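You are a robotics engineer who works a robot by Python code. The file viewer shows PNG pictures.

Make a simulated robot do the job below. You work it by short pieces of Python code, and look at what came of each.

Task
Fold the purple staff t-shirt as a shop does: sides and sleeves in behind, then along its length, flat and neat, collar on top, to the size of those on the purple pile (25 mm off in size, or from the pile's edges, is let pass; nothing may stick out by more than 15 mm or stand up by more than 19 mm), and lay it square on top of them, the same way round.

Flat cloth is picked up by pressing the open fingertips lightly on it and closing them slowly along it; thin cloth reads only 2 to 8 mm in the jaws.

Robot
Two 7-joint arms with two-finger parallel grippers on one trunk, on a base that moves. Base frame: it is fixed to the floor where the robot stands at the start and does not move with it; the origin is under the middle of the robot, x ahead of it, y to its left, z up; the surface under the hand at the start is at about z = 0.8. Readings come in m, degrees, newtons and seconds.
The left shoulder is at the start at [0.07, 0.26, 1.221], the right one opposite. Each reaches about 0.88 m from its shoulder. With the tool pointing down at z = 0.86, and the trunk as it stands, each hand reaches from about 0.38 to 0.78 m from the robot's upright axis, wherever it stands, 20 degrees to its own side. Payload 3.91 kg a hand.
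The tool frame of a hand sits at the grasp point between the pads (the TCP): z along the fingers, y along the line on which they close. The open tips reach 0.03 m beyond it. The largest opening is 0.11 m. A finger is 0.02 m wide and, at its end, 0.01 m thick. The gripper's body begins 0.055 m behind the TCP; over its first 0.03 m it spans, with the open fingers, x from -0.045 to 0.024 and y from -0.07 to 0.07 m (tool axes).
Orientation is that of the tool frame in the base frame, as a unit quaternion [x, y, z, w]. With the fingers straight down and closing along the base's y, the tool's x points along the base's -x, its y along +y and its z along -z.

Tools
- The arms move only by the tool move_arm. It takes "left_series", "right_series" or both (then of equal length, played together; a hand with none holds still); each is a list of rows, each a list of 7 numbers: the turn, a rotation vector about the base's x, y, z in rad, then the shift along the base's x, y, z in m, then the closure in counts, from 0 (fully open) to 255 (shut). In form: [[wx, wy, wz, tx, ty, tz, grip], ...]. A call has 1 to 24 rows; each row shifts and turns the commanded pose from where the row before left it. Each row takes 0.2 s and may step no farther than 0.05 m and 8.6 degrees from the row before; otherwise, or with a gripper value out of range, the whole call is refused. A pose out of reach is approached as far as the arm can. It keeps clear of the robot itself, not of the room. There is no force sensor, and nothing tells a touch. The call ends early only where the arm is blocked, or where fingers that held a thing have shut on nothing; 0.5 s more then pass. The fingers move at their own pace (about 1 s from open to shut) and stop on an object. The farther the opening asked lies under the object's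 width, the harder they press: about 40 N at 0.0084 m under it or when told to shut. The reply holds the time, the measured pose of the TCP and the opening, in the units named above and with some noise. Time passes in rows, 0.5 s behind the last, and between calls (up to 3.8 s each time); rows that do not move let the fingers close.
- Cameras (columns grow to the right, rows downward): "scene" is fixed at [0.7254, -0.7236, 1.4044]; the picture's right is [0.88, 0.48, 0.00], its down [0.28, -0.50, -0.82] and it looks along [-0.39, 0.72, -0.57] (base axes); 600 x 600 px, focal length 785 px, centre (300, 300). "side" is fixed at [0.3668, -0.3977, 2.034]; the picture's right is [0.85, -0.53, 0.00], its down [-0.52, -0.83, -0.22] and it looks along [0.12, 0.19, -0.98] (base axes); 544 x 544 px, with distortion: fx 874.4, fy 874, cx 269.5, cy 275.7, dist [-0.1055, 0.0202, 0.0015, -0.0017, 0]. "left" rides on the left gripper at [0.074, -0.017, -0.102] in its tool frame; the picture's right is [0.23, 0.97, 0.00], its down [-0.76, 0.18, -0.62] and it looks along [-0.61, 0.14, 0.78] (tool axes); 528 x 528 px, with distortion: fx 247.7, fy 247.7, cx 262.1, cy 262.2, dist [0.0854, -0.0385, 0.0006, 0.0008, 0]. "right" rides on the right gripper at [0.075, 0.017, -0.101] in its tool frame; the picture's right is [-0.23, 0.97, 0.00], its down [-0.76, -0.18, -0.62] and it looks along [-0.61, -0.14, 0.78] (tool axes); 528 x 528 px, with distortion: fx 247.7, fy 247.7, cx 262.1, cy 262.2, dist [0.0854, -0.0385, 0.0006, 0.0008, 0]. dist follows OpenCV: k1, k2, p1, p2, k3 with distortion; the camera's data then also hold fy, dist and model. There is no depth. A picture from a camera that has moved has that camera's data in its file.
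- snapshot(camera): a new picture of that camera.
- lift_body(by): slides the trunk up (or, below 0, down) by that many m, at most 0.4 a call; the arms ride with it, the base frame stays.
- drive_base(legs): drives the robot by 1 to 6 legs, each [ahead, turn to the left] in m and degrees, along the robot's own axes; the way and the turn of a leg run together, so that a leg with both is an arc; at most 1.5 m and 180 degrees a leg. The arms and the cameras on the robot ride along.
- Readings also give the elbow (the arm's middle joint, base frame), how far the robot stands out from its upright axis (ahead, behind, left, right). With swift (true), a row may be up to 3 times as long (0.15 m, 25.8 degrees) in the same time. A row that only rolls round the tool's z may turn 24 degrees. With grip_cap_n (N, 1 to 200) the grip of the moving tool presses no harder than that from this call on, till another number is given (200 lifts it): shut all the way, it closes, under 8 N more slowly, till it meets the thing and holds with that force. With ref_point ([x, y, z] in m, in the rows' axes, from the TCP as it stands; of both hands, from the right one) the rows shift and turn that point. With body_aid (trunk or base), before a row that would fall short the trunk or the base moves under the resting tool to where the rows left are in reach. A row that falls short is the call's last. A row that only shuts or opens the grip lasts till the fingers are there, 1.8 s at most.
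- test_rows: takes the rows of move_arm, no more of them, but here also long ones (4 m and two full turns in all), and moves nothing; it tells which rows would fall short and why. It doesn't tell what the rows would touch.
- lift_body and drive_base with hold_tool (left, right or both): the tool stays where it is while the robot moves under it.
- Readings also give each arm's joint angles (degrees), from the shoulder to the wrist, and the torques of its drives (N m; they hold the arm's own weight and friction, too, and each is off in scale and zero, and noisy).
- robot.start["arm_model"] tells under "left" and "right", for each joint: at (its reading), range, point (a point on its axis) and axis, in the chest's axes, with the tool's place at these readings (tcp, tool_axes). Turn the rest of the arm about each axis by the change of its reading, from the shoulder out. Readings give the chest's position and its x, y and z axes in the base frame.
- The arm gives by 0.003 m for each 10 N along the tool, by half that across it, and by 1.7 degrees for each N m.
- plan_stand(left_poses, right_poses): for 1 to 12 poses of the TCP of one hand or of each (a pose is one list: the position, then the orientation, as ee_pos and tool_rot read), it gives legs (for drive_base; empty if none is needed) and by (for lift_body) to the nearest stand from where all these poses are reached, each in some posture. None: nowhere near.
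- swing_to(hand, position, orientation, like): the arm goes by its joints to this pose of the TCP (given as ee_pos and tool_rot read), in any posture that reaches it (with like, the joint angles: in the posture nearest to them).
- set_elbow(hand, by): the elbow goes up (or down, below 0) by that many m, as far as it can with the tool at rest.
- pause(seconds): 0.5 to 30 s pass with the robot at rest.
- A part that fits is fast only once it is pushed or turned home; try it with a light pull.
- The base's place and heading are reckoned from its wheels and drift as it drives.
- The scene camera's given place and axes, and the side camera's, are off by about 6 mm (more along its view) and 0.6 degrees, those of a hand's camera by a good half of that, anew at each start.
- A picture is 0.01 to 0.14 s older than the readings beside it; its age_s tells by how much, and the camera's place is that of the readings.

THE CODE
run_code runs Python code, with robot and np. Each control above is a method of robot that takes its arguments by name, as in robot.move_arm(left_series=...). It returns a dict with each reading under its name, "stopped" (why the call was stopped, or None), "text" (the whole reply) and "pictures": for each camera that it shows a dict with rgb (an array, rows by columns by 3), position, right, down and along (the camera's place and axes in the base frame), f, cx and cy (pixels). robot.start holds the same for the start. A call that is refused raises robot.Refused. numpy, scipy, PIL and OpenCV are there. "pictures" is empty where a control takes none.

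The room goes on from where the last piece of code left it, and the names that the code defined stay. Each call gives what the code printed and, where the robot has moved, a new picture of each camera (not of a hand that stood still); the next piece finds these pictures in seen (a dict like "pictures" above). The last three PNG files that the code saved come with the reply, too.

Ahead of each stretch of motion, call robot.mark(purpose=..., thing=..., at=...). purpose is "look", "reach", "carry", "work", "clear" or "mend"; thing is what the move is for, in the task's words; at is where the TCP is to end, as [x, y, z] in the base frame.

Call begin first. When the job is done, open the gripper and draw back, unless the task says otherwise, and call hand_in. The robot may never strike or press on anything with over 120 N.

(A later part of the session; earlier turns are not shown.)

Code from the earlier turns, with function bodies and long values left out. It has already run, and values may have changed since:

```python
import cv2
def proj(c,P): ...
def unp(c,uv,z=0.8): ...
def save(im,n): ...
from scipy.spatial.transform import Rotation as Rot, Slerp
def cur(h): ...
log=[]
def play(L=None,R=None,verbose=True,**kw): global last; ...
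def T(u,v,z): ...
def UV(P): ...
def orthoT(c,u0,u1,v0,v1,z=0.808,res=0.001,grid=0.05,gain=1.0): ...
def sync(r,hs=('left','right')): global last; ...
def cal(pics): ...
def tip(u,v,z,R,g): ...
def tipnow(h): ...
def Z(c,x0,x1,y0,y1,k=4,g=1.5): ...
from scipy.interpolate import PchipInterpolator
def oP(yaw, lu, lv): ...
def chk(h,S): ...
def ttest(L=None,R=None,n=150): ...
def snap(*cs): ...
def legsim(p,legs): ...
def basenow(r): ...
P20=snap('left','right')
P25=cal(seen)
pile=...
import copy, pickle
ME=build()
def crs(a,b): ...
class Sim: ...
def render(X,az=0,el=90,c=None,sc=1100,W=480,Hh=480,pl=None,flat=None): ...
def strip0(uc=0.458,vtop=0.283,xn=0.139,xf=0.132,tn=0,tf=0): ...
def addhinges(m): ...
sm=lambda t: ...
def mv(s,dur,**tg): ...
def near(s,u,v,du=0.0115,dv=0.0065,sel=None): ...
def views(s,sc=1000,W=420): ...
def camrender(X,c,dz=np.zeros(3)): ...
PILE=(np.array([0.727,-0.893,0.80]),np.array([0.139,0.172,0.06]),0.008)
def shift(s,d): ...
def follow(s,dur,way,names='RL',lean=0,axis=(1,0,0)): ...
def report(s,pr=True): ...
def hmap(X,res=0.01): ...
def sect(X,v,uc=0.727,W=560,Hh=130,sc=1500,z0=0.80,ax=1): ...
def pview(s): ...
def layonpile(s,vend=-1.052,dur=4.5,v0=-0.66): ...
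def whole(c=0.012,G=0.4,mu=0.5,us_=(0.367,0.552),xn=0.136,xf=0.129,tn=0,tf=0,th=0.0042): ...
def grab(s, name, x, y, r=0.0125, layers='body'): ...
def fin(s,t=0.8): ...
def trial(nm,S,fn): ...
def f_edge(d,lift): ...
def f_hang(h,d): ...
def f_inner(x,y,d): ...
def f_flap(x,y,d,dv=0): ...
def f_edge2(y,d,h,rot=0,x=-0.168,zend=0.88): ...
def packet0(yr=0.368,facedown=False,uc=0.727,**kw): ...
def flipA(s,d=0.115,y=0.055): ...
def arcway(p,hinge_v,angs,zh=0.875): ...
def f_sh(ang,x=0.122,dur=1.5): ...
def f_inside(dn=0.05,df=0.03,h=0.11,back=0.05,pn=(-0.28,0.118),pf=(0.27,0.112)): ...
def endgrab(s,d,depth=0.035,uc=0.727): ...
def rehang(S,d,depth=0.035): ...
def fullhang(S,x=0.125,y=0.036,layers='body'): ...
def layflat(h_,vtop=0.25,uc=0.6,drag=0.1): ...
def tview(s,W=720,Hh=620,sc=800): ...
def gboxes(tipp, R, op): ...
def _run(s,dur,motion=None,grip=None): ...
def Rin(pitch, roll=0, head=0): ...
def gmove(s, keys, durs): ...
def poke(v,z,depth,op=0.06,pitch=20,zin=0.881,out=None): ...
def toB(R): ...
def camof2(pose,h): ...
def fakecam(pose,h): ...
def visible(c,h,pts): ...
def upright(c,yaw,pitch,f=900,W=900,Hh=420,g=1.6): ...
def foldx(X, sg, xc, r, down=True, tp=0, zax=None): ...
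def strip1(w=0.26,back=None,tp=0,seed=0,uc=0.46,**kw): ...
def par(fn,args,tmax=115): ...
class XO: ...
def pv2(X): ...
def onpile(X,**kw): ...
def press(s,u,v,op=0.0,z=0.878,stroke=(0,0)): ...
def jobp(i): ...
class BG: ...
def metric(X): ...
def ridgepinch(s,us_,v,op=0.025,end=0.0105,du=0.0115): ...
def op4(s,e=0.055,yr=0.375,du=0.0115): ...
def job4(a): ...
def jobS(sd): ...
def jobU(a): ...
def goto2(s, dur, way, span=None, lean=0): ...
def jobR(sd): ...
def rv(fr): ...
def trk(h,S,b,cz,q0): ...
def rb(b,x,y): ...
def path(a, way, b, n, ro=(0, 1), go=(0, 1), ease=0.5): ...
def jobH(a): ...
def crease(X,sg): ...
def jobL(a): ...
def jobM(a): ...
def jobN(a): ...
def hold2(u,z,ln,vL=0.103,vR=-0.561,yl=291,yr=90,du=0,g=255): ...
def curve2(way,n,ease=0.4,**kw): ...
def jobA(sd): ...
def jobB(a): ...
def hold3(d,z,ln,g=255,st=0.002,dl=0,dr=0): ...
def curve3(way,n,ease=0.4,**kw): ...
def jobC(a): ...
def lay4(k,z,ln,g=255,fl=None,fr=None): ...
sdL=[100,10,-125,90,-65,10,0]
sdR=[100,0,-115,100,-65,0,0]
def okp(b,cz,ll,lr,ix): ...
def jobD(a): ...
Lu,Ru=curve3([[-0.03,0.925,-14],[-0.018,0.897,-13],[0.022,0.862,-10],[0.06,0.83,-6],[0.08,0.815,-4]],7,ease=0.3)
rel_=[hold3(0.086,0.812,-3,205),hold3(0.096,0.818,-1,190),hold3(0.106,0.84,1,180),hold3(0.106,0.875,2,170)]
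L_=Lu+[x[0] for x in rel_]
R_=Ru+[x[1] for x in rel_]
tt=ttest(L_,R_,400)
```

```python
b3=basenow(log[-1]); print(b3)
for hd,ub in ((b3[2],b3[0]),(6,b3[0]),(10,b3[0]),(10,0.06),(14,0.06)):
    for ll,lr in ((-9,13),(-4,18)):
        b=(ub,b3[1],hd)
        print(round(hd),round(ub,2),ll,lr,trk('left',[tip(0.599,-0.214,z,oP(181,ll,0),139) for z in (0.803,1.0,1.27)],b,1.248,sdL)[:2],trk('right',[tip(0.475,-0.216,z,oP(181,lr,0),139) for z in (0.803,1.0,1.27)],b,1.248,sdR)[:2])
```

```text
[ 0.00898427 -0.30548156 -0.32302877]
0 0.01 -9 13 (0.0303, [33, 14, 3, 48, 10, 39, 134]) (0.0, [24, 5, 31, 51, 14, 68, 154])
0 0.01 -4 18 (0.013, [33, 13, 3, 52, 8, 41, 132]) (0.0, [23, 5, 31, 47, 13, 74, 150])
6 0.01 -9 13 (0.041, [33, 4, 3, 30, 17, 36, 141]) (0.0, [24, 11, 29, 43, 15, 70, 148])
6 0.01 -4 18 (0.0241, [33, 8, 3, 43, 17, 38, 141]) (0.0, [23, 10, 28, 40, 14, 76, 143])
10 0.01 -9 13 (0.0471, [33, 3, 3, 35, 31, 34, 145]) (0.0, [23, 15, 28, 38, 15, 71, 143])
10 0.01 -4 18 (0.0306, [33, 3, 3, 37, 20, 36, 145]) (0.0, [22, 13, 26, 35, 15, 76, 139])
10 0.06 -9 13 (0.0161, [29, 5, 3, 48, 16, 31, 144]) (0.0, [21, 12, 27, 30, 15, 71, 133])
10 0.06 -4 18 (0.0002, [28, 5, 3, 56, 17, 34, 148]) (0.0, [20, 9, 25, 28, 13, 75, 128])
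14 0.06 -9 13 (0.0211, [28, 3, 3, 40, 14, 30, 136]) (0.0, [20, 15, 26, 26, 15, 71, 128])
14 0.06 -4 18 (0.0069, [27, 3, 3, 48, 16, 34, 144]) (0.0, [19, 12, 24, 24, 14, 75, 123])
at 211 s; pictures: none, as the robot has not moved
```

```python
for hd,ub in ((2,0.08),(5,0.08),(2,0.11),(6,0.11)):
    for ll,lr in ((-9,13),):
        b=(ub,b3[1]+0.002,hd)
        print(round(hd),round(ub,2),ll,lr,trk('left',[tip(0.599,-0.214,z,oP(181,ll,0),139) for z in (0.803,1.0,1.27)],b,1.248,sdL)[:2],trk('right',[tip(0.475,-0.216,z,oP(181,lr,0),139) for z in (0.803,1.0,1.27)],b,1.248,sdR)[:2])
```

```text
2 0.08 -9 13 (0.0, [26, 14, 5, 58, 17, 37, 148]) (0.0, [21, 5, 30, 35, 13, 71, 137])
5 0.08 -9 13 (0.0001, [26, 10, 4, 63, 17, 34, 150]) (0.0, [21, 7, 29, 32, 14, 71, 134])
2 0.11 -9 13 (0.0, [24, 19, 15, 50, 18, 43, 151]) (0.0, [20, 3, 30, 30, 11, 71, 130])
6 0.11 -9 13 (0.0, [24, 14, 12, 55, 18, 39, 150]) (0.0, [19, 5, 28, 27, 12, 71, 126])
at 211 s; pictures: none, as the robot has not moved
```

```python
legs=[[0.09,5.3]]; b4=legsim(b3,legs); print(b4)
def back(p,bfrom,bto):
    # a pose meant at base bfrom, as it lies while the base is at bto
    Rz=Rot.from_euler('z',bto[2]-bfrom[2],degrees=True); return (Rz.apply(p[0]-T(bfrom[0],bfrom[1],0))+T(bto[0],bto[1],0),Rz*p[1],p[2])
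pL=back(tip(0.599,-0.214,0.90,oP(181,-9,0),116),b4,b3); pR=back(tip(0.475,-0.216,0.90,oP(181,13,0),116),b4,b3)
Lm=path(cur('left'),[(0.60,-0.08,0.915)],pL,15); Rm_=path(cur('right'),[(0.50,-0.42,0.915)],pR,15)
tt=ttest(Lm,Rm_,500); print(tt,chk('left',Lm),chk('right',Rm_))
if tt=='ok':
    robot.mark(purpose='reach',thing='the middle of the purple t-shirt, for the fold along its length',at=[float(x) for x in T(0.599,-0.214,0.93)])
    r=play(L=Lm,R=Rm_)
    if not r['stopped']:
        r=robot.drive_base(legs=legs); sync(r); print(r['stopped'],basenow(r),tipnow('left'),tipnow('right'))
        P44=snap('side','scene','left','right')
        save(np.hstack([orthoT(P44[c_],0.36,0.72,-0.42,0.0,z=0.808,res=0.0008,gain=1.4,grid=0.02) for c_ in ('left','right','side')]),'a.png')
```

```text
[ 0.09887801 -0.30182867  4.97697123]
ok (np.float64(7.4), np.float64(0.031)) (np.float64(6.5), np.float64(0.033))
t 214.6
left [0.41, -0.4148, 0.9305] err [0.0004 0.0004 0.0009] ang 0.3 w 0.0585 q [100.8, -0.5, -122.4, 83.6, -60.3, 23.1, -9.7] tq [22.75, 2.07, 5.94, -2.6, -0.1, 0.16, 0.1]
right [0.2859, -0.3617, 0.9286] err [ 0.0011  0.0009 -0.0006] ang 0.2 w 0.0596 q [101.0, -17.9, -113.9, 110.0, -69.5, -9.1, 40.7] tq [12.39, 3.21, 5.2, -0.25, -0.22, -0.17, 0.02]
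None [ 0.0992695  -0.30190001  4.87373678] [ 0.59913953 -0.21400658  0.90146449] [ 0.47618925 -0.21561035  0.90018493]
at 216 s; pictures: scene, right, left, side, a.png
```

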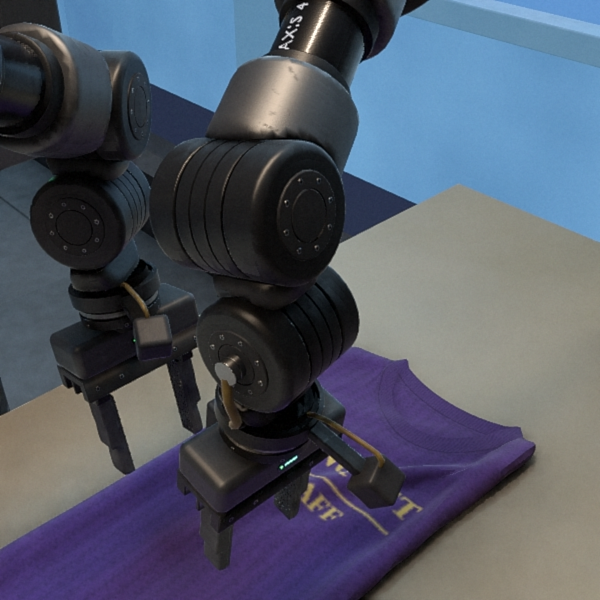

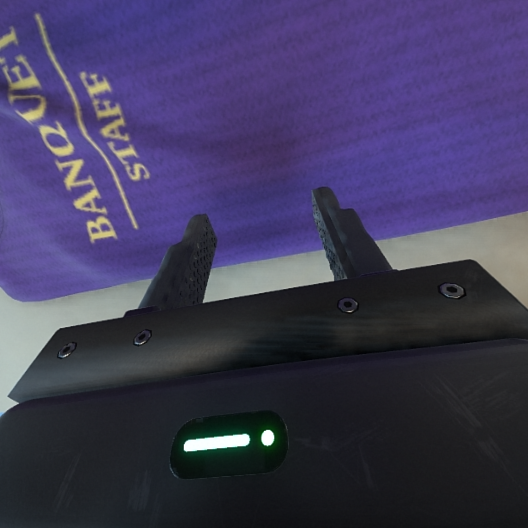

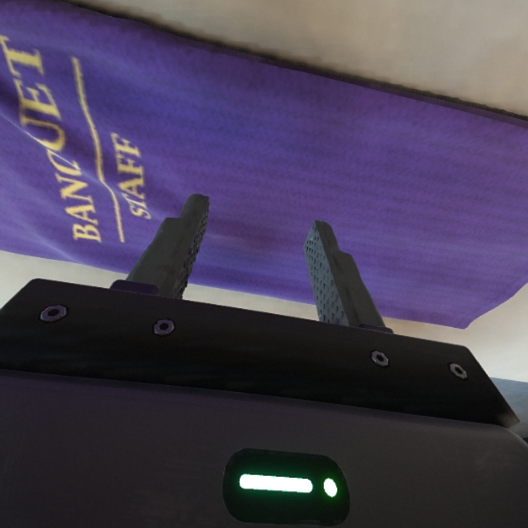

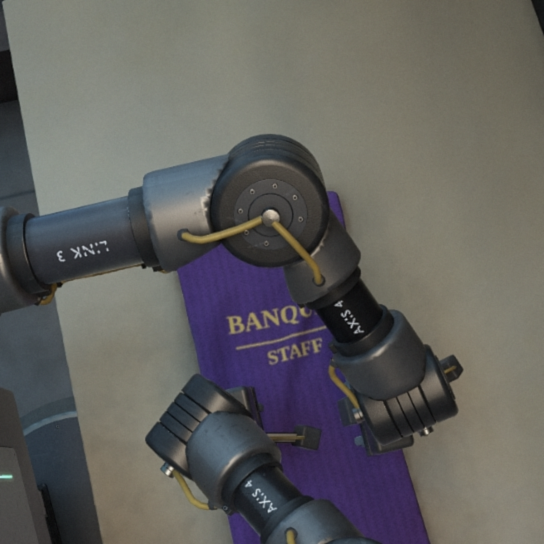

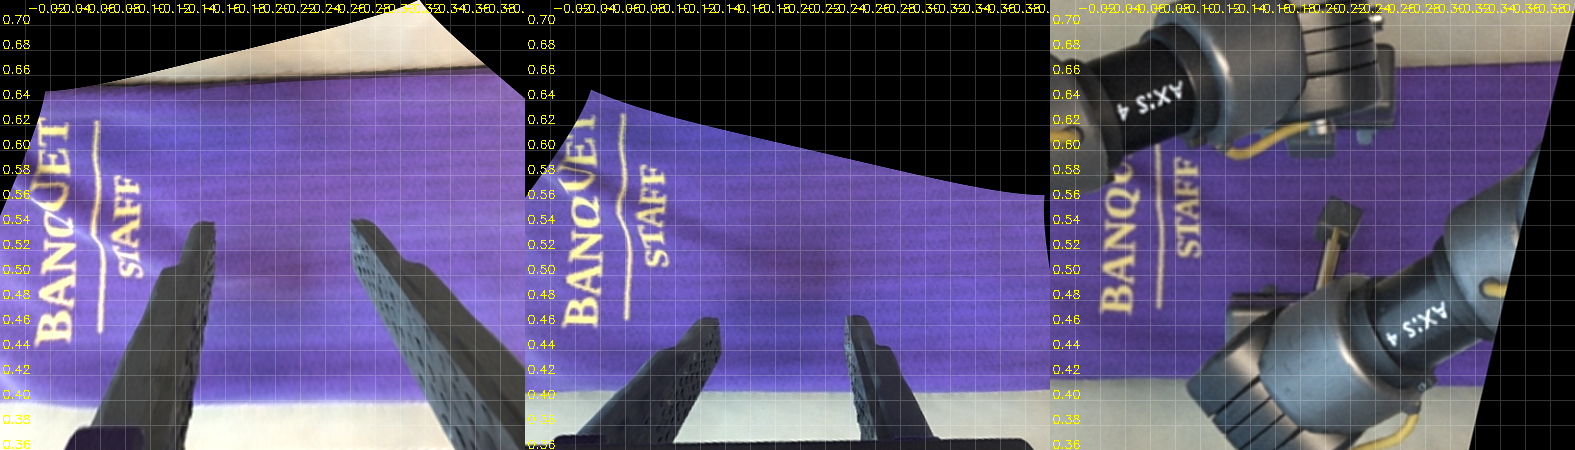

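```python
GL5=(0.597,-0.233); GR5=(0.473,-0.237); RL5,RR5=oP(182,-9,0),oP(182,13,0)
Ld=[tip(0.598,-0.220,0.875,RL5,116),tip(0.597,-0.230,0.84,RL5,116),tip(*GL5,0.818,RL5,116),tip(*GL5,0.808,RL5,116),tip(*GL5,0.8041,RL5,116)]
Rd=[tip(0.475,-0.222,0.875,RR5,116),tip(0.473,-0.234,0.84,RR5,116),tip(*GR5,0.818,RR5,116),tip(*GR5,0.808,RR5,116),tip(*GR5,0.8046,RR5,116)]
gs_=[116]+list(np.linspace(127,255,13))+[255]
Lc=[tip(*GL5,0.8041,RL5,g) for g in gs_]; Rc=[tip(*GR5,0.8046,RR5,g) for g in gs_]
tt=ttest(Ld+Lc[-2:],Rd+Rc[-2:],400); print(tt)
if tt=='ok':
    robot.mark(purpose='reach',thing='the middle of the purple t-shirt, for the fold along its length',at=[float(x) for x in Ld[-1][0]])
    r=play(L=Ld+Lc,R=Rd+Rc); P45=snap('side','scene','left','right')
```

```text
ok
t 227.7
left [0.4978, -0.4114, 0.8356] err [ 0.0004 -0.0004  0.0019] ang 0.3 w 0.0075 q [89.2, -5.8, -126.8, 72.5, -56.5, 18.1, -11.6] tq [19.69, 0.47, 3.47, -1.81, -0.16, -0.09, 0.08]
right [0.3682, -0.372, 0.8359] err [0.0006 0.0001 0.0021] ang 0.2 w 0.0083 q [86.7, -16.2, -122.0, 104.3, -68.0, -21.1, 33.5] tq [11.12, -0.56, 3.54, 0.99, -0.12, -0.1, 0.02]
at 228 s; pictures: scene, right, left, side
```

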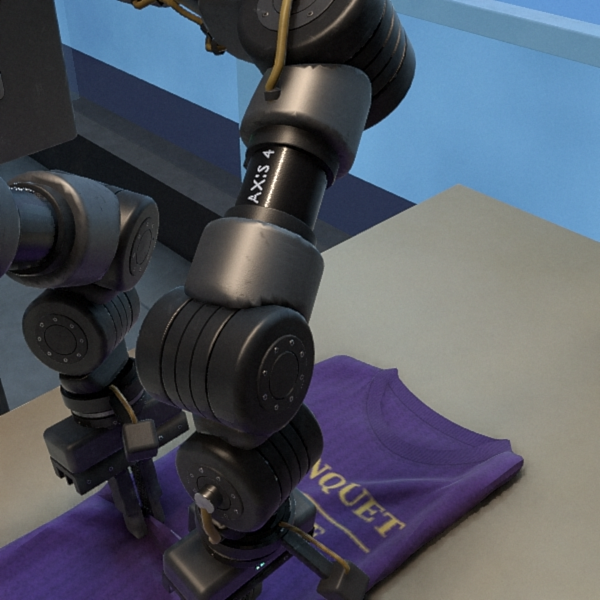

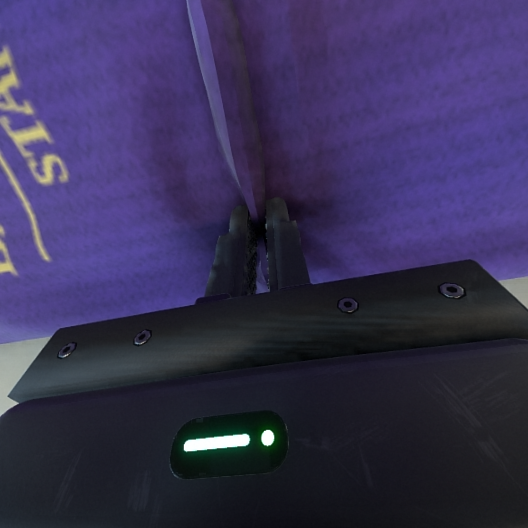

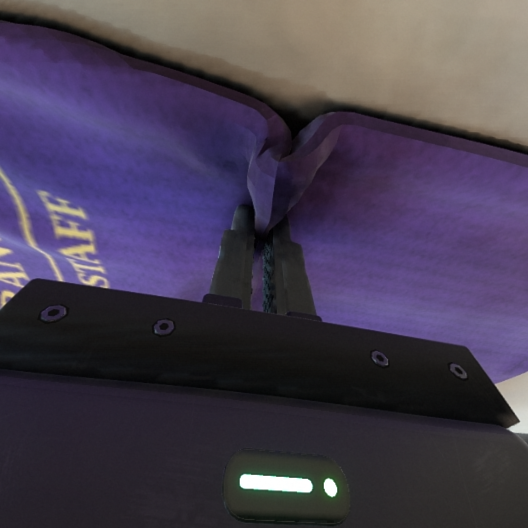

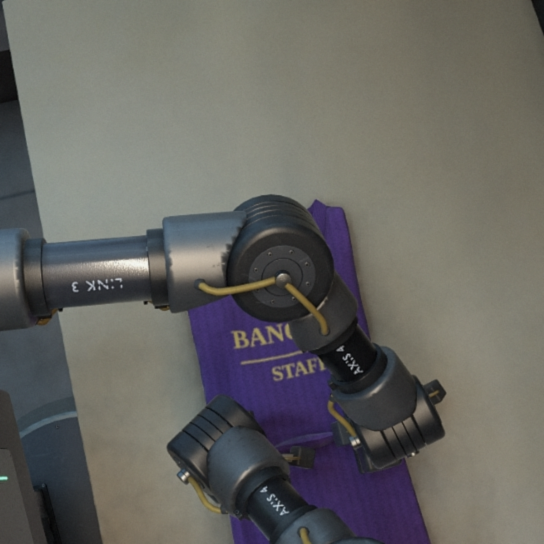

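```python
def pr5(du,dv,z,sp=0.002,yaw=0,lv=0,g=255):
    return tip(GL5[0]+du+sp/2,GL5[1]+dv,z,oP(182+yaw,-9,lv),g),tip(GR5[0]+du-sp/2,GR5[1]+dv,z+0.0005,oP(182+yaw,13,lv),g)
n=14; o=[pr5(0,0.0,0.8041+(1.25-0.8041)*(0.45*t+0.55*sm(t))) for t in np.arange(1,n+1)/n]
L_=[x[0] for x in o]; R_=[x[1] for x in o]
tt=ttest(L_,R_,400); print(tt,chk('left',L_))
if tt=='ok':
    robot.mark(purpose='work',thing='the purple t-shirt: fold it along its length by lifting its middle',at=[float(x) for x in L_[-1][0]])
    r=play(L=L_,R=R_)
save(orthoT(P25['right'],0.1,0.9,-1.6,-1.0,z=0.80,res=0.002,gain=1.0),'a.png')
```

```text
ok (np.float64(0.0), np.float64(0.04))
t 231.8
left [0.4989, -0.4114, 1.2781] err [ 0.0006 -0.0001 -0.0015] ang 0.2 w 0.0074 q [141.2, -10.1, -130.7, 70.0, -69.6, 72.1, -22.9] tq [18.72, 7.15, 2.05, -9.06, -0.04, 0.04, 0.02]
right [0.3671, -0.3723, 1.2794] err [ 0.0004 -0.0006 -0.0003] ang 0.2 w 0.008 q [147.7, -2.7, -95.9, 106.6, -68.0, 40.6, 27.3] tq [8.99, 9.13, 3.16, -7.99, -0.18, -0.21, 0.12]
at 232 s; pictures: scene, right, left, side, a.png
```

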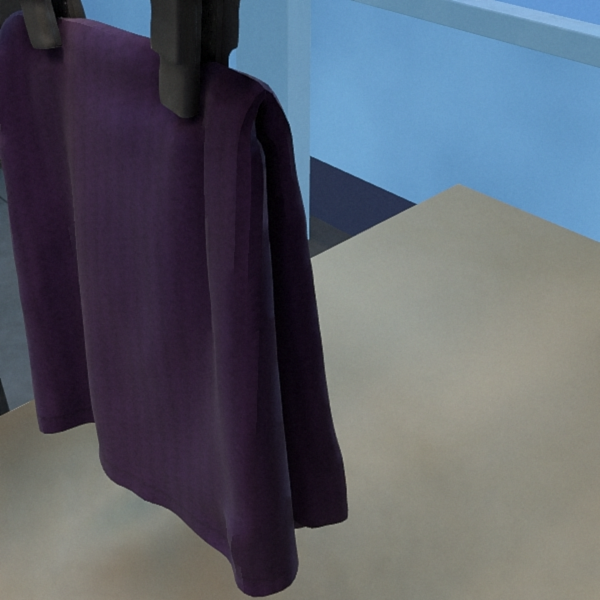

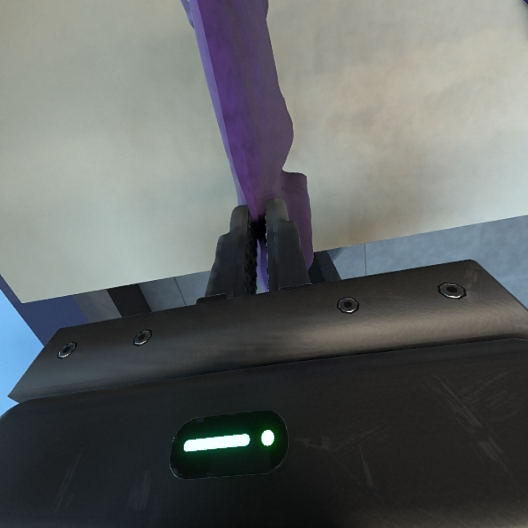

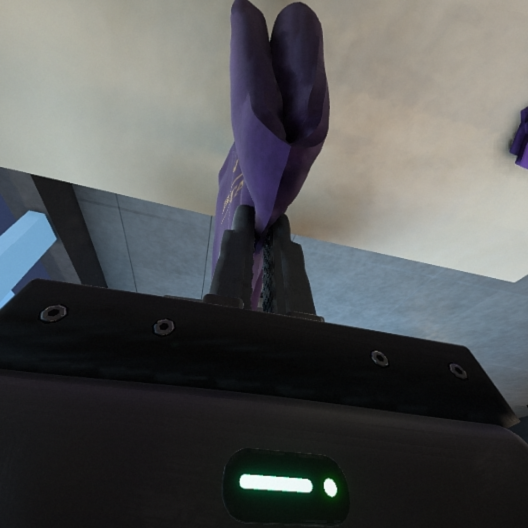

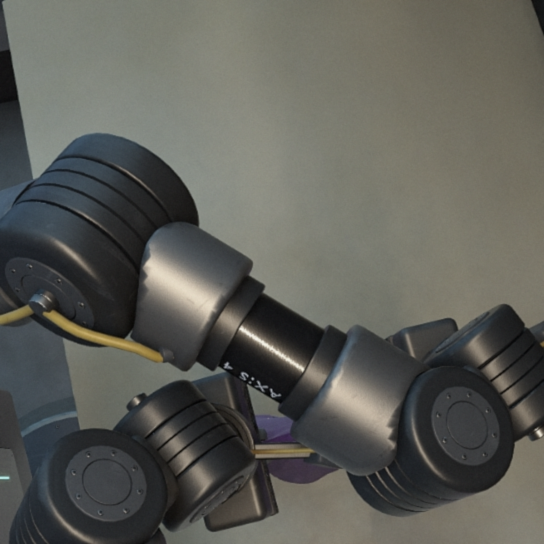

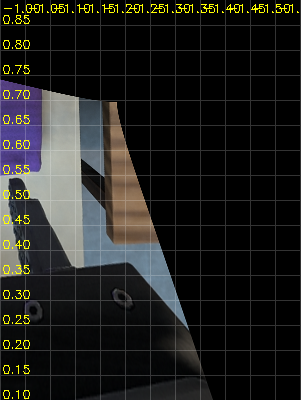

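```python
P46=cal(seen); c_=P46['scene']
pts=[(39,430),(48,433),(93,422),(99,455),(103,470),(115,483),(140,497),(165,508),(200,535),(228,560),(238,587),(255,597),(285,588),(298,568)]
print(np.round(UV(np.array([unp(c_,p_,0.947) for p_ in pts]).reshape(-1,3)),3)[:,:2].tolist())
print('shoulder far',UV(unp(c_,(347,519),0.94)),'tips',np.round(proj(c_,np.array([T(0.597,-0.233,1.25),T(0.473,-0.237,1.25)]))))
print('left cam',[np.round(UV(unp(P46['left'],p_,z_)),3).tolist() for p_,z_ in (((240,0),0.94),((298,2),0.947),((217,200),0.94),((291,143),1.26))])
print('right cam',[np.round(UV(unp(P46['right'],p_,z_)),3).tolist() for p_,z_ in (((282,170),0.947),((306,175),0.947),((313,265),0.947),((293,130),0.947))])
a=cv2.resize((255*np.clip(c_['rgb'][:,:380]/255.*2.6,0,1)**0.8).astype(np.uint8),None,fx=1.4,fy=1.4,interpolation=cv2.INTER_CUBIC)
b=Z(P46['left'],180,350,0,280,3,2.4); c2=Z(P46['right'],170,340,20,300,3,2.0)
save(np.hstack([a,b,c2]),'a.png')
```

```text
[[0.443, -0.301], [0.451, -0.297], [0.465, -0.265], [0.5, -0.28], [0.515, -0.286], [0.532, -0.286], [0.556, -0.28], [0.577, -0.273], [0.613, -0.268], [0.642, -0.267], [0.663, -0.275], [0.676, -0.272], [0.684, -0.253], [0.679, -0.237]]
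shoulder far [[ 0.66932369 -0.17922231  0.94      ]] tips [[194.  97.]
 [ 64.  42.]]
left cam [[[0.662, -0.173, 0.94]], [[0.679, -0.238, 0.947]], [[0.388, -0.181, 0.94]], [[0.649, -0.233, 1.26]]]
right cam [[[0.463, -0.259, 0.947]], [[0.448, -0.298, 0.947]], [[0.276, -0.293, 0.947]], [[0.517, -0.284, 0.947]]]
at 232 s; pictures: a.png
```

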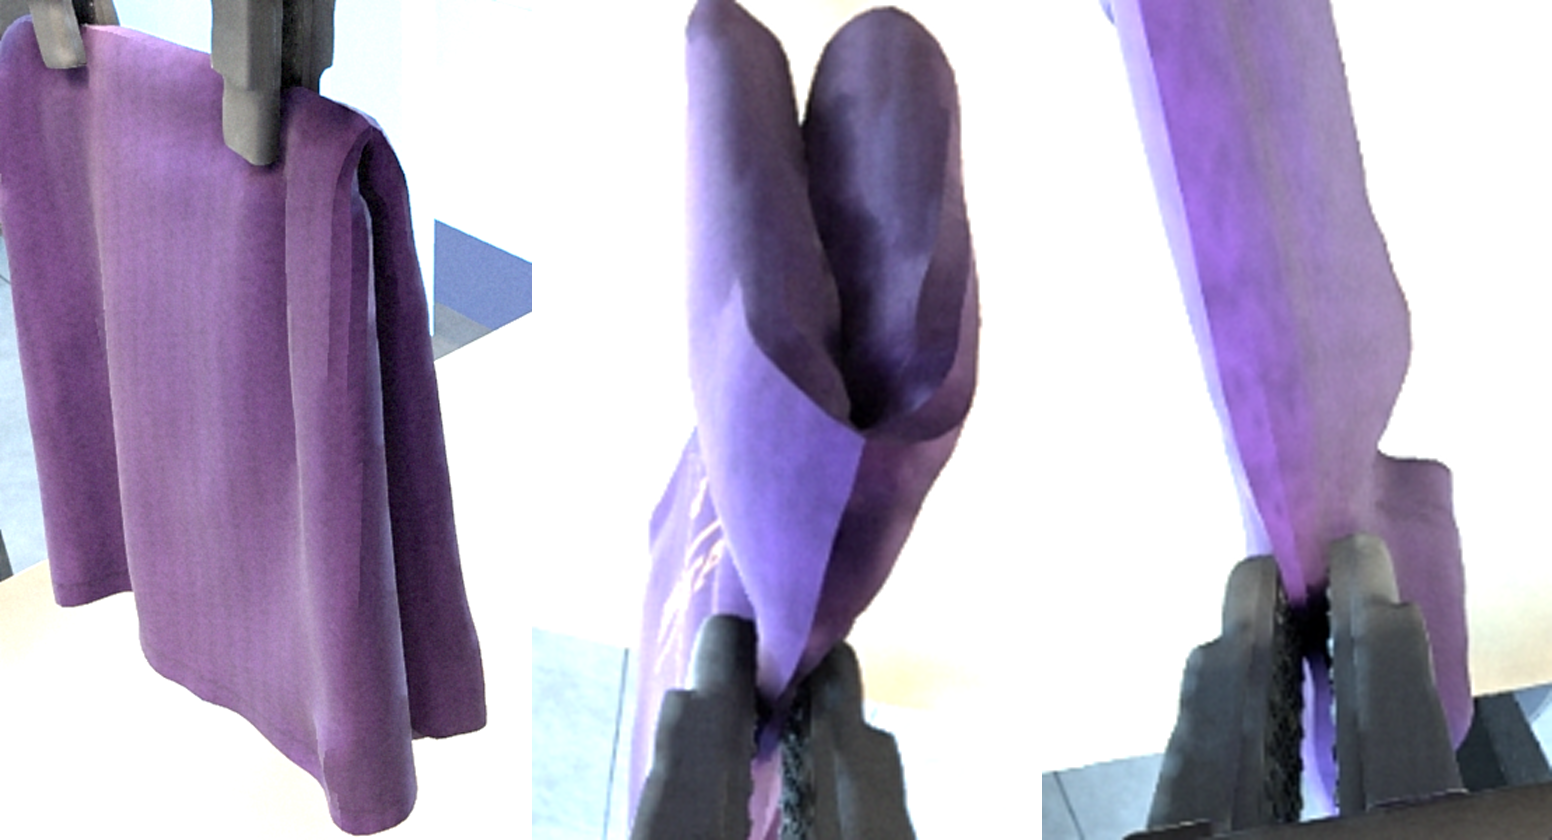

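```python
def strip2(xn,xf,seed,**kw):
    rg=np.random.default_rng(seed); X=np.c_[ME.M[:,0],-ME.M[:,1],np.zeros(ME.n)]
    X=foldx(X,1,xf-0.008,0.006); X=foldx(X,-1,xn-0.016,0.012)
    X+=[0.47,0.283,0.803-X[:,2].min()]+rg.normal(size=X.shape)*5e-5
    s=Sim(X,**kw); s.drag=8; s.run(0.55); s.drag=1.5; return s
CL2=[dict(c=0.012,mu=0.6),dict(c=0.0105,mu=0.7),dict(c=0.011,mu=0.6,G=0.2),dict(c=0.0135,mu=0.6,G=0.3)]
def jobE(i):
    s=strip2(0.139,0.122,10+i,Ls=22.,**CL2[i]); vr=0.283-0.372; k=abs(s.X[:,1]-vr)<0.02; a,b=s.X[k,0].min()-0.002,s.X[k,0].max()+0.002
    ridgepinch(s,(a+0.069,b-0.06),vr); mv(s,2.4,R=[0,0,0.44],L=[0,0,0.44]); s.drag=4; s.run(0.7); return 'w %.3f'%(b-a),s.X,s.pins
OE=par(jobE,[0,1,2,3]); print([o[0] for o in OE])
def hs(X,pins):
    c=(pins['R'][2][0]+pins['L'][2][0])/2; Y=X[:,[0,2,1]].copy(); Y[:,2]+=0.87-c[1]
    return sect(Y,c[2]-0.27,uc=c[0],W=420,Hh=190,sc=1200,z0=0.80)
save(np.hstack([hs(o[1],o[2]) for o in OE]),'a.png')
```

```text
['w 0.262', 'w 0.262', 'w 0.262', 'w 0.262']
at 232 s; pictures: a.png
```

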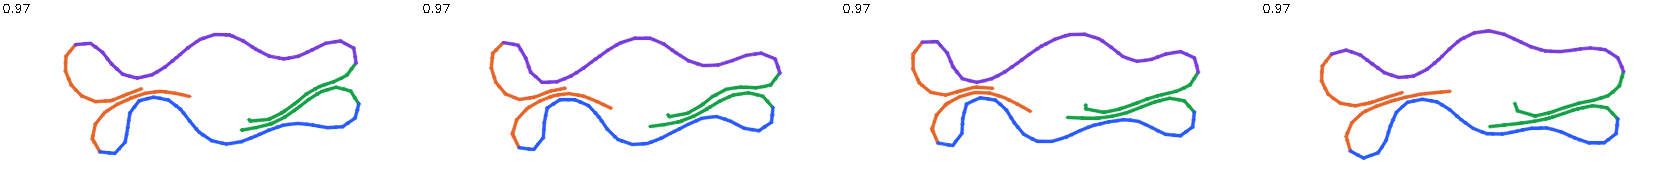

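```python
def lay5(i,du0=0,tiltR=0,tiltL=0,dzR=0,dur=4.0,v0=-0.66,yaw=0):
    s=Sim(OE[i][1],Ls=22.,**CL2[i]); s.pins=copy.deepcopy(OE[i][2]); p=(s.pins['R'][2][0]+s.pins['L'][2][0])/2
    shift(s,[0.727+0.003+du0-p[0],v0-p[1],1.215-p[2]]); s.pile=PILE; s.drag=3
    if tiltR or tiltL or dzR: mv(s,0.7,R=([0,0,dzR],[0,np.radians(tiltR),0]),L=([0,0,0],[0,np.radians(tiltL),0])); s.run(0.3)
    else: s.run(0.1)
    s.drag=1.5; hx=s.X.copy()
    W=np.array([[0,-0.659,1.165],[0,-0.676,1.137],[-0.55*du0,-0.735,1.105],[-0.8*du0,-0.765,1.083],[-du0,-0.845,1.027],[-du0,-0.96,0.94],[-du0,-1.015,0.893],[-du0,-1.05,0.866]])-[0,v0,1.215]
    W=np.vstack([np.zeros(3),W]); l=np.r_[0,np.cumsum(np.linalg.norm(np.diff(W,axis=0),axis=1))]; f=PchipInterpolator(l/l[-1],W); st_={k:s.pins[k][2] for k in 'RL'}
    def mo(t):
        t=sm(t); k=np.clip((t-0.5)/0.4,0,1); Rx=Rot.from_euler('x',15*t,degrees=True)
        return dict(R=(st_['R'][0]+f(t)-[0,0,dzR*k],Rx*Rot.from_euler('y',-tiltR*k,degrees=True)*st_['R'][1]),L=(st_['L'][0]+f(t),Rx*Rot.from_euler('y',-tiltL*k,degrees=True)*st_['L'][1]))
    s.run(dur,mo); fin(s,0.6); return s,hx
def jobF(a):
    s,hx=lay5(a[0],**a[1]); return '%d %s  '%(a[0],a[1])+metric(s.X),s.X,hx
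VAR=[{},dict(du0=-0.03),dict(tiltR=12,tiltL=10),dict(tiltR=12,tiltL=10,du0=-0.02)]
J=BG(jobF,[(i,v_) for v_ in VAR for i in range(4)]); OF=J.wait(110)
```

```text
12 of 16
at 232 s; pictures: none, as the robot has not moved
```

```python
OF=J.wait(110)
for o in OF: print(o[0])
save(np.vstack([np.hstack([sect(o[1],-0.80,W=450,Hh=85,sc=1300,z0=0.85) for o in OF[k:k+4]]) for k in range(0,len(OF)-3,4)]+[np.hstack([hs(o[2],{k_:[0,0,(np.array([0.73,-0.66,1.215]),0)] for k_ in 'RL'})[:,:420] for o in OF[8:12]]+[np.full((190,120,3),255,np.uint8)])]),'a.png')
```

```text
16 of 16
0 {}  up   3/  3 lo -17/ 12 fe -13/ -9 | W +15 out 17 | stand 19 inner 18
1 {}  up   0/  7 lo -32/  6 fe  -7/-10 | W  +7 out 14 | stand 17 inner 17
2 {}  up   2/  6 lo -14/ 10 fe  -8/ -9 | W +12 out 15 | stand 25 inner 22
3 {}  up   5/  8 lo -15/  9 fe -10/ -9 | W +14 out 15 | stand 21 inner 20
0 {'du0': -0.03}  up   6/  4 lo  -9/ -2 fe -12/ -9 | W +10 out 15 | stand 23 inner 20
1 {'du0': -0.03}  up   3/ -5 lo -15/ -3 fe  -9/-10 | W  +0 out 15 | stand 26 inner 25
2 {'du0': -0.03}  up   3/ -2 lo -12/ -9 fe  -9/-10 | W  +1 out 14 | stand 25 inner 24
3 {'du0': -0.03}  up   6/  5 lo  -5/ -4 fe  -9/ -9 | W +11 out 15 | stand 24 inner 24
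0 {'tiltR': 12, 'tiltL': 10}  up  14/  0 lo -10/ 10 fe -13/ -9 | W +24 out 19 | stand 22 inner 19
1 {'tiltR': 12, 'tiltL': 10}  up   5/ -7 lo -16/ -6 fe -10/-10 | W  -1 out 17 | stand 23 inner 23
2 {'tiltR': 12, 'tiltL': 10}  up   8/-13 lo -15/ -3 fe  -7/ -9 | W  +5 out 16 | stand 24 inner 24
3 {'tiltR': 12, 'tiltL': 10}  up  10/  0 lo -12/  3 fe  -9/ -8 | W +13 out 14 | stand 23 inner 23
0 {'tiltR': 12, 'tiltL': 10, 'du0': -0.02}  up  10/ -5 lo  -8/ -1 fe -13/ -9 | W  +9 out 18 | stand 22 inner 21
1 {'tiltR': 12, 'tiltL': 10, 'du0': -0.02}  up   5/ -7 lo -13/ -9 fe  -9/-10 | W  -2 out 16 | stand 26 inner 25
2 {'tiltR': 12, 'tiltL': 10, 'du0': -0.02}  up   7/-11 lo -13/ -9 fe  -9/-10 | W  -2 out 18 | stand 26 inner 23
3 {'tiltR': 12, 'tiltL': 10, 'du0': -0.02}  up   7/ -7 lo  -6/ -9 fe -10/ -9 | W  +0 out 14 | stand 24 inner 23
at 232 s; pictures: a.png
```

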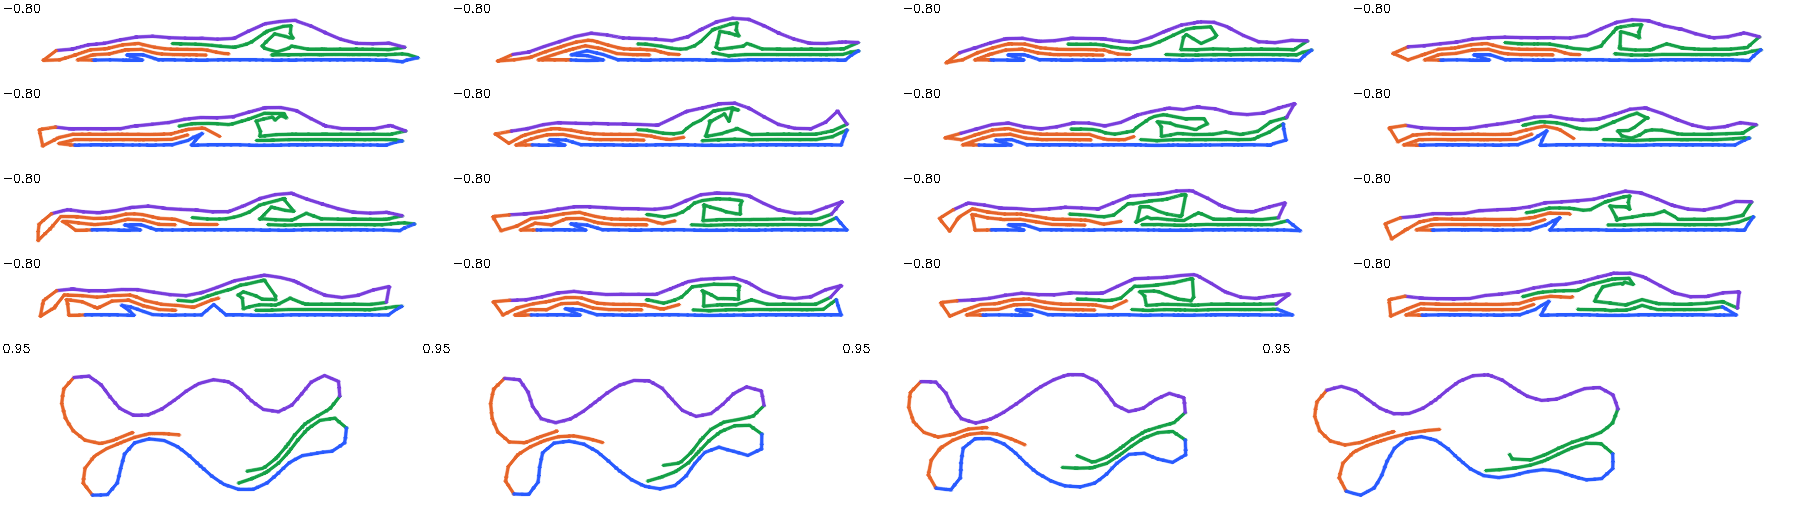

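```python
VAR=[dict(tiltL=-12),dict(du0=0.02),dict(tiltR=12,tiltL=-12),dict(dur=2.6)]
J=BG(jobF,[(i,v_) for v_ in VAR for i in range(4)])
def rsub(X,mask,az,el,sc=900,W=380,Hh=400):
    T0,C0=ME.T,ME.C; k=mask(C0); ME.T,ME.C=T0[k],C0[k]
    try: return render(X,az,el,None,sc,W,Hh)
    finally: ME.T,ME.C=T0,C0
fl=lambda C:(abs(C[:,0])>0.125)&(C[:,1]<0.37)
def hview(X,W=380):
    Hm=hmap(X,0.008); v=np.where(np.isfinite(Hm),np.clip((Hm+0.002-0.862)/0.04,0,1)*255,0).astype(np.uint8)[::-1,::-1]
    return cv2.resize(cv2.applyColorMap(v,cv2.COLORMAP_JET)[...,::-1],(W,400),interpolation=cv2.INTER_NEAREST)
save(np.hstack([rsub(OE[0][1],fl,-90,0),rsub(OE[2][1],fl,-90,0),rsub(OF[0][1],fl,0,90),hview(OF[0][1]),hview(OF[2][1])]),'a.png')
OG=J.wait(100)
```

```text
10 of 16
at 232 s; pictures: a.png
```

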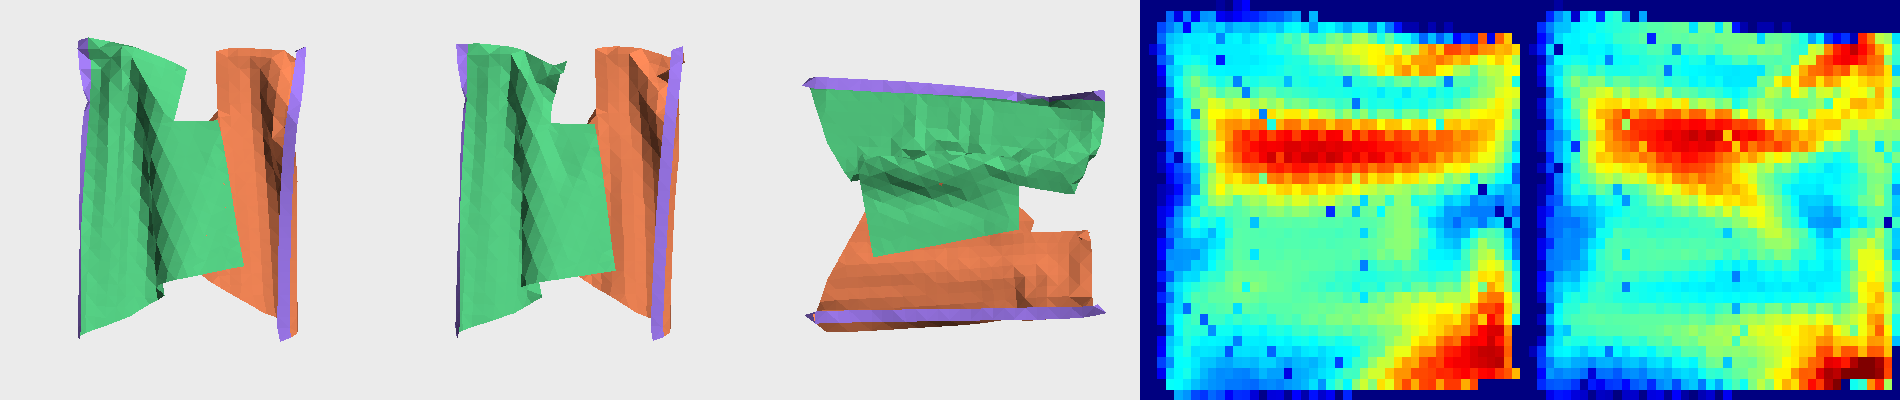

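```python
OG=J.wait(110)
for o in OG: print(o[0])
```

```text
16 of 16
0 {'tiltL': -12}  up   3/  7 lo -17/ 11 fe -13/ -9 | W +14 out 14 | stand 19 inner 17
1 {'tiltL': -12}  up   0/ 12 lo -16/ 11 fe  -9/ -9 | W +12 out 15 | stand 21 inner 19
2 {'tiltL': -12}  up  -2/  8 lo -13/  9 fe  -8/ -9 | W  +7 out 14 | stand 25 inner 23
3 {'tiltL': -12}  up   6/ 20 lo -15/ 11 fe  -9/ -8 | W +26 out 19 | stand 22 inner 22
0 {'du0': 0.02}  up   2/  4 lo -29/ 13 fe -13/ -9 | W +15 out 17 | stand 17 inner 17
1 {'du0': 0.02}  up   2/  2 lo -35/ 12 fe  -7/ -8 | W +14 out 17 | stand 17 inner 17
2 {'du0': 0.02}  up   2/  6 lo -31/ 12 fe -10/ -8 | W +14 out 16 | stand 19 inner 19
3 {'du0': 0.02}  up  -2/ 10 lo -10/ 15 fe  -9/ -8 | W +13 out 16 | stand 20 inner 20
0 {'tiltR': 12, 'tiltL': -12}  up  16/  3 lo -11/ 10 fe -13/ -8 | W +26 out 21 | stand 22 inner 22
1 {'tiltR': 12, 'tiltL': -12}  up   4/  8 lo -16/  8 fe -10/ -9 | W +12 out 14 | stand 27 inner 27
2 {'tiltR': 12, 'tiltL': -12}  up   1/  8 lo -14/ 10 fe  -8/ -8 | W +11 out 15 | stand 26 inner 23
3 {'tiltR': 12, 'tiltL': -12}  up   7/ 18 lo -14/ 11 fe  -8/ -8 | W +25 out 17 | stand 24 inner 24
0 {'dur': 2.6}  up   9/  0 lo -16/ 12 fe -12/ -9 | W +21 out 18 | stand 20 inner 19
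1 {'dur': 2.6}  up   2/  5 lo -23/  9 fe  -7/ -9 | W +11 out 16 | stand 16 inner 16
2 {'dur': 2.6}  up  -9/  7 lo -31/  6 fe -11/ -9 | W  -2 out 15 | stand 20 inner 20
3 {'dur': 2.6}  up   3/  6 lo -15/ 11 fe  -9/ -9 | W +14 out 16 | stand 22 inner 22
at 232 s; pictures: none, as the robot has not moved
```

```python
b5=basenow(log[-1]); print(b5)
legs=[[0.02,-90],[0.375,0],[0.105,83]]
for k in range(3):
    for f_ in (0.25,0.5,0.75,1):
        b=legsim(b5,legs[:k]+[[legs[k][0]*f_,legs[k][1]*f_]]); print(np.round(b,3),'shirt end',np.round(rb(b,0.58,0.03),2),'col',np.round(rb(b,-0.07,0.09)[0],3),'leg',np.round(np.hypot(b[0]-0.305,b[1]+1.104),3))
```

```text
[ 0.10085083 -0.30158475  4.87930736]
[  0.106  -0.302 -17.621] shirt end [ 0.67 -0.45] col 0.066 leg 0.826
[  0.11   -0.305 -40.121] shirt end [ 0.57 -0.66] col 0.115 leg 0.823
[  0.113  -0.308 -62.621] shirt end [ 0.41 -0.81] col 0.161 leg 0.818
[  0.115  -0.313 -85.121] shirt end [ 0.19 -0.89] col 0.198 leg 0.813
[  0.123  -0.407 -85.121] shirt end [ 0.2  -0.98] col 0.206 leg 0.721
[  0.131  -0.5   -85.121] shirt end [ 0.21 -1.08] col 0.214 leg 0.629
[  0.139  -0.593 -85.121] shirt end [ 0.22 -1.17] col 0.222 leg 0.537
[  0.147  -0.687 -85.121] shirt end [ 0.23 -1.26] col 0.23 leg 0.446
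[  0.153  -0.712 -64.371] shirt end [ 0.43 -1.22] col 0.204 leg 0.42
[  0.169  -0.733 -43.621] shirt end [ 0.61 -1.11] col 0.18 leg 0.395
[  0.191  -0.747 -22.871] shirt end [ 0.74 -0.95] col 0.161 leg 0.374
[ 0.216 -0.753 -2.121] shirt end [ 0.8  -0.74] col 0.149 leg 0.362
at 232 s; pictures: none, as the robot has not moved
```

```python
legs=[[0.01,-93],[0.41,0],[0.08,85]]
for k in range(3):
    b=legsim(b5,legs[:k+1]); print(np.round(b,3),'shirt end',np.round(rb(b,0.58,0.03),2),'col',np.round(rb(b,-0.07,0.09)[0],3),'leg',np.round(np.hypot(b[0]-0.305,b[1]+1.104),3))
if 0.165<b[0]<0.19 and -0.785<b[1]<-0.755:
    robot.mark(purpose='carry',thing='the folded purple t-shirt, to the purple pile',at=[float(x) for x in T(*rb(b,0.5,0.027),1.28)])
    r=robot.drive_base(legs=legs); sync(r); print(r['stopped'],[l for l in r['text'].split('\n') if 'short' in l or 'bump' in l],r['time_s'],r['left_width'],r['right_width'],basenow(r),tipnow('left'),tipnow('right'))
```

```text
[  0.108  -0.308 -88.121] shirt end [ 0.16 -0.89] col 0.195 leg 0.821
[  0.121  -0.717 -88.121] shirt end [ 0.17 -1.3 ] col 0.209 leg 0.428
[ 0.172 -0.769 -3.121] shirt end [ 0.75 -0.77] col 0.107 leg 0.36
None [] 242.6 0.007 0.0072 [ 0.16658976 -0.77609307 -1.89786423] [ 0.66920072 -0.76702364  1.2485914 ] [ 0.54331524 -0.7556598   1.24996606]
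at 243 s; pictures: scene, right, left, side
```

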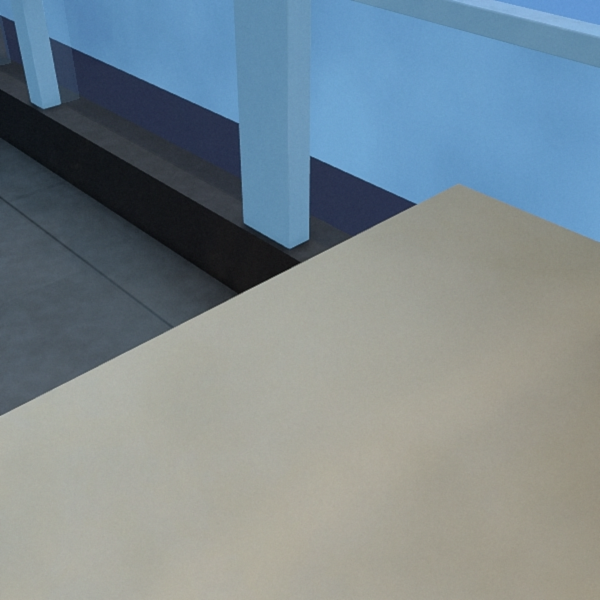

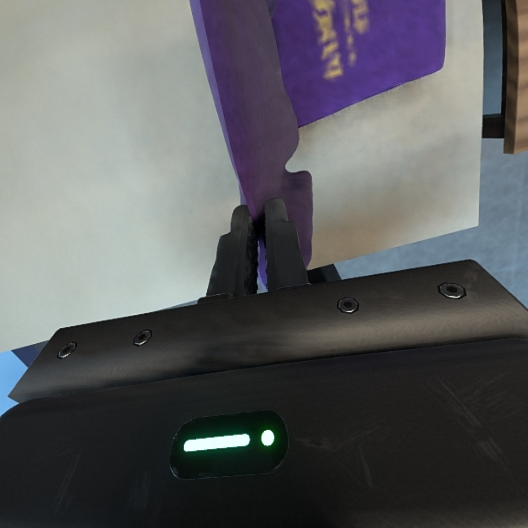

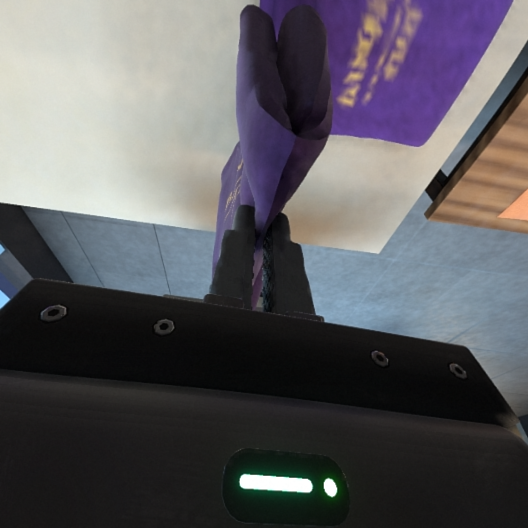

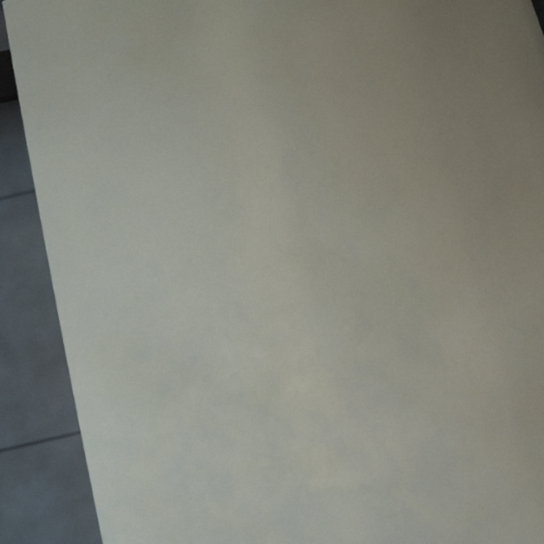

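```python
P47=cal(seen)
def ort(c,z=0.855,res=0.0008,box=(0.52,0.94,-1.12,-0.64),gain=1.3,pl=None):
    u0,u1,v0,v1=box; im=orthoT(c,u0,u1,v0,v1,z=z,res=res,gain=gain).copy(); pl=pile if pl is None else pl
    cv2.polylines(im,[np.c_[(v1-pl[:,1])/res*16,(u1-pl[:,0])/res*16].astype(np.int32)],True,(0,255,0),1,cv2.LINE_AA,4); return im
save(np.hstack([ort(P47['left']),ort(P47['right']),ort(P20['left'])]),'a.png')
```

```text
at 243 s; pictures: a.png
```

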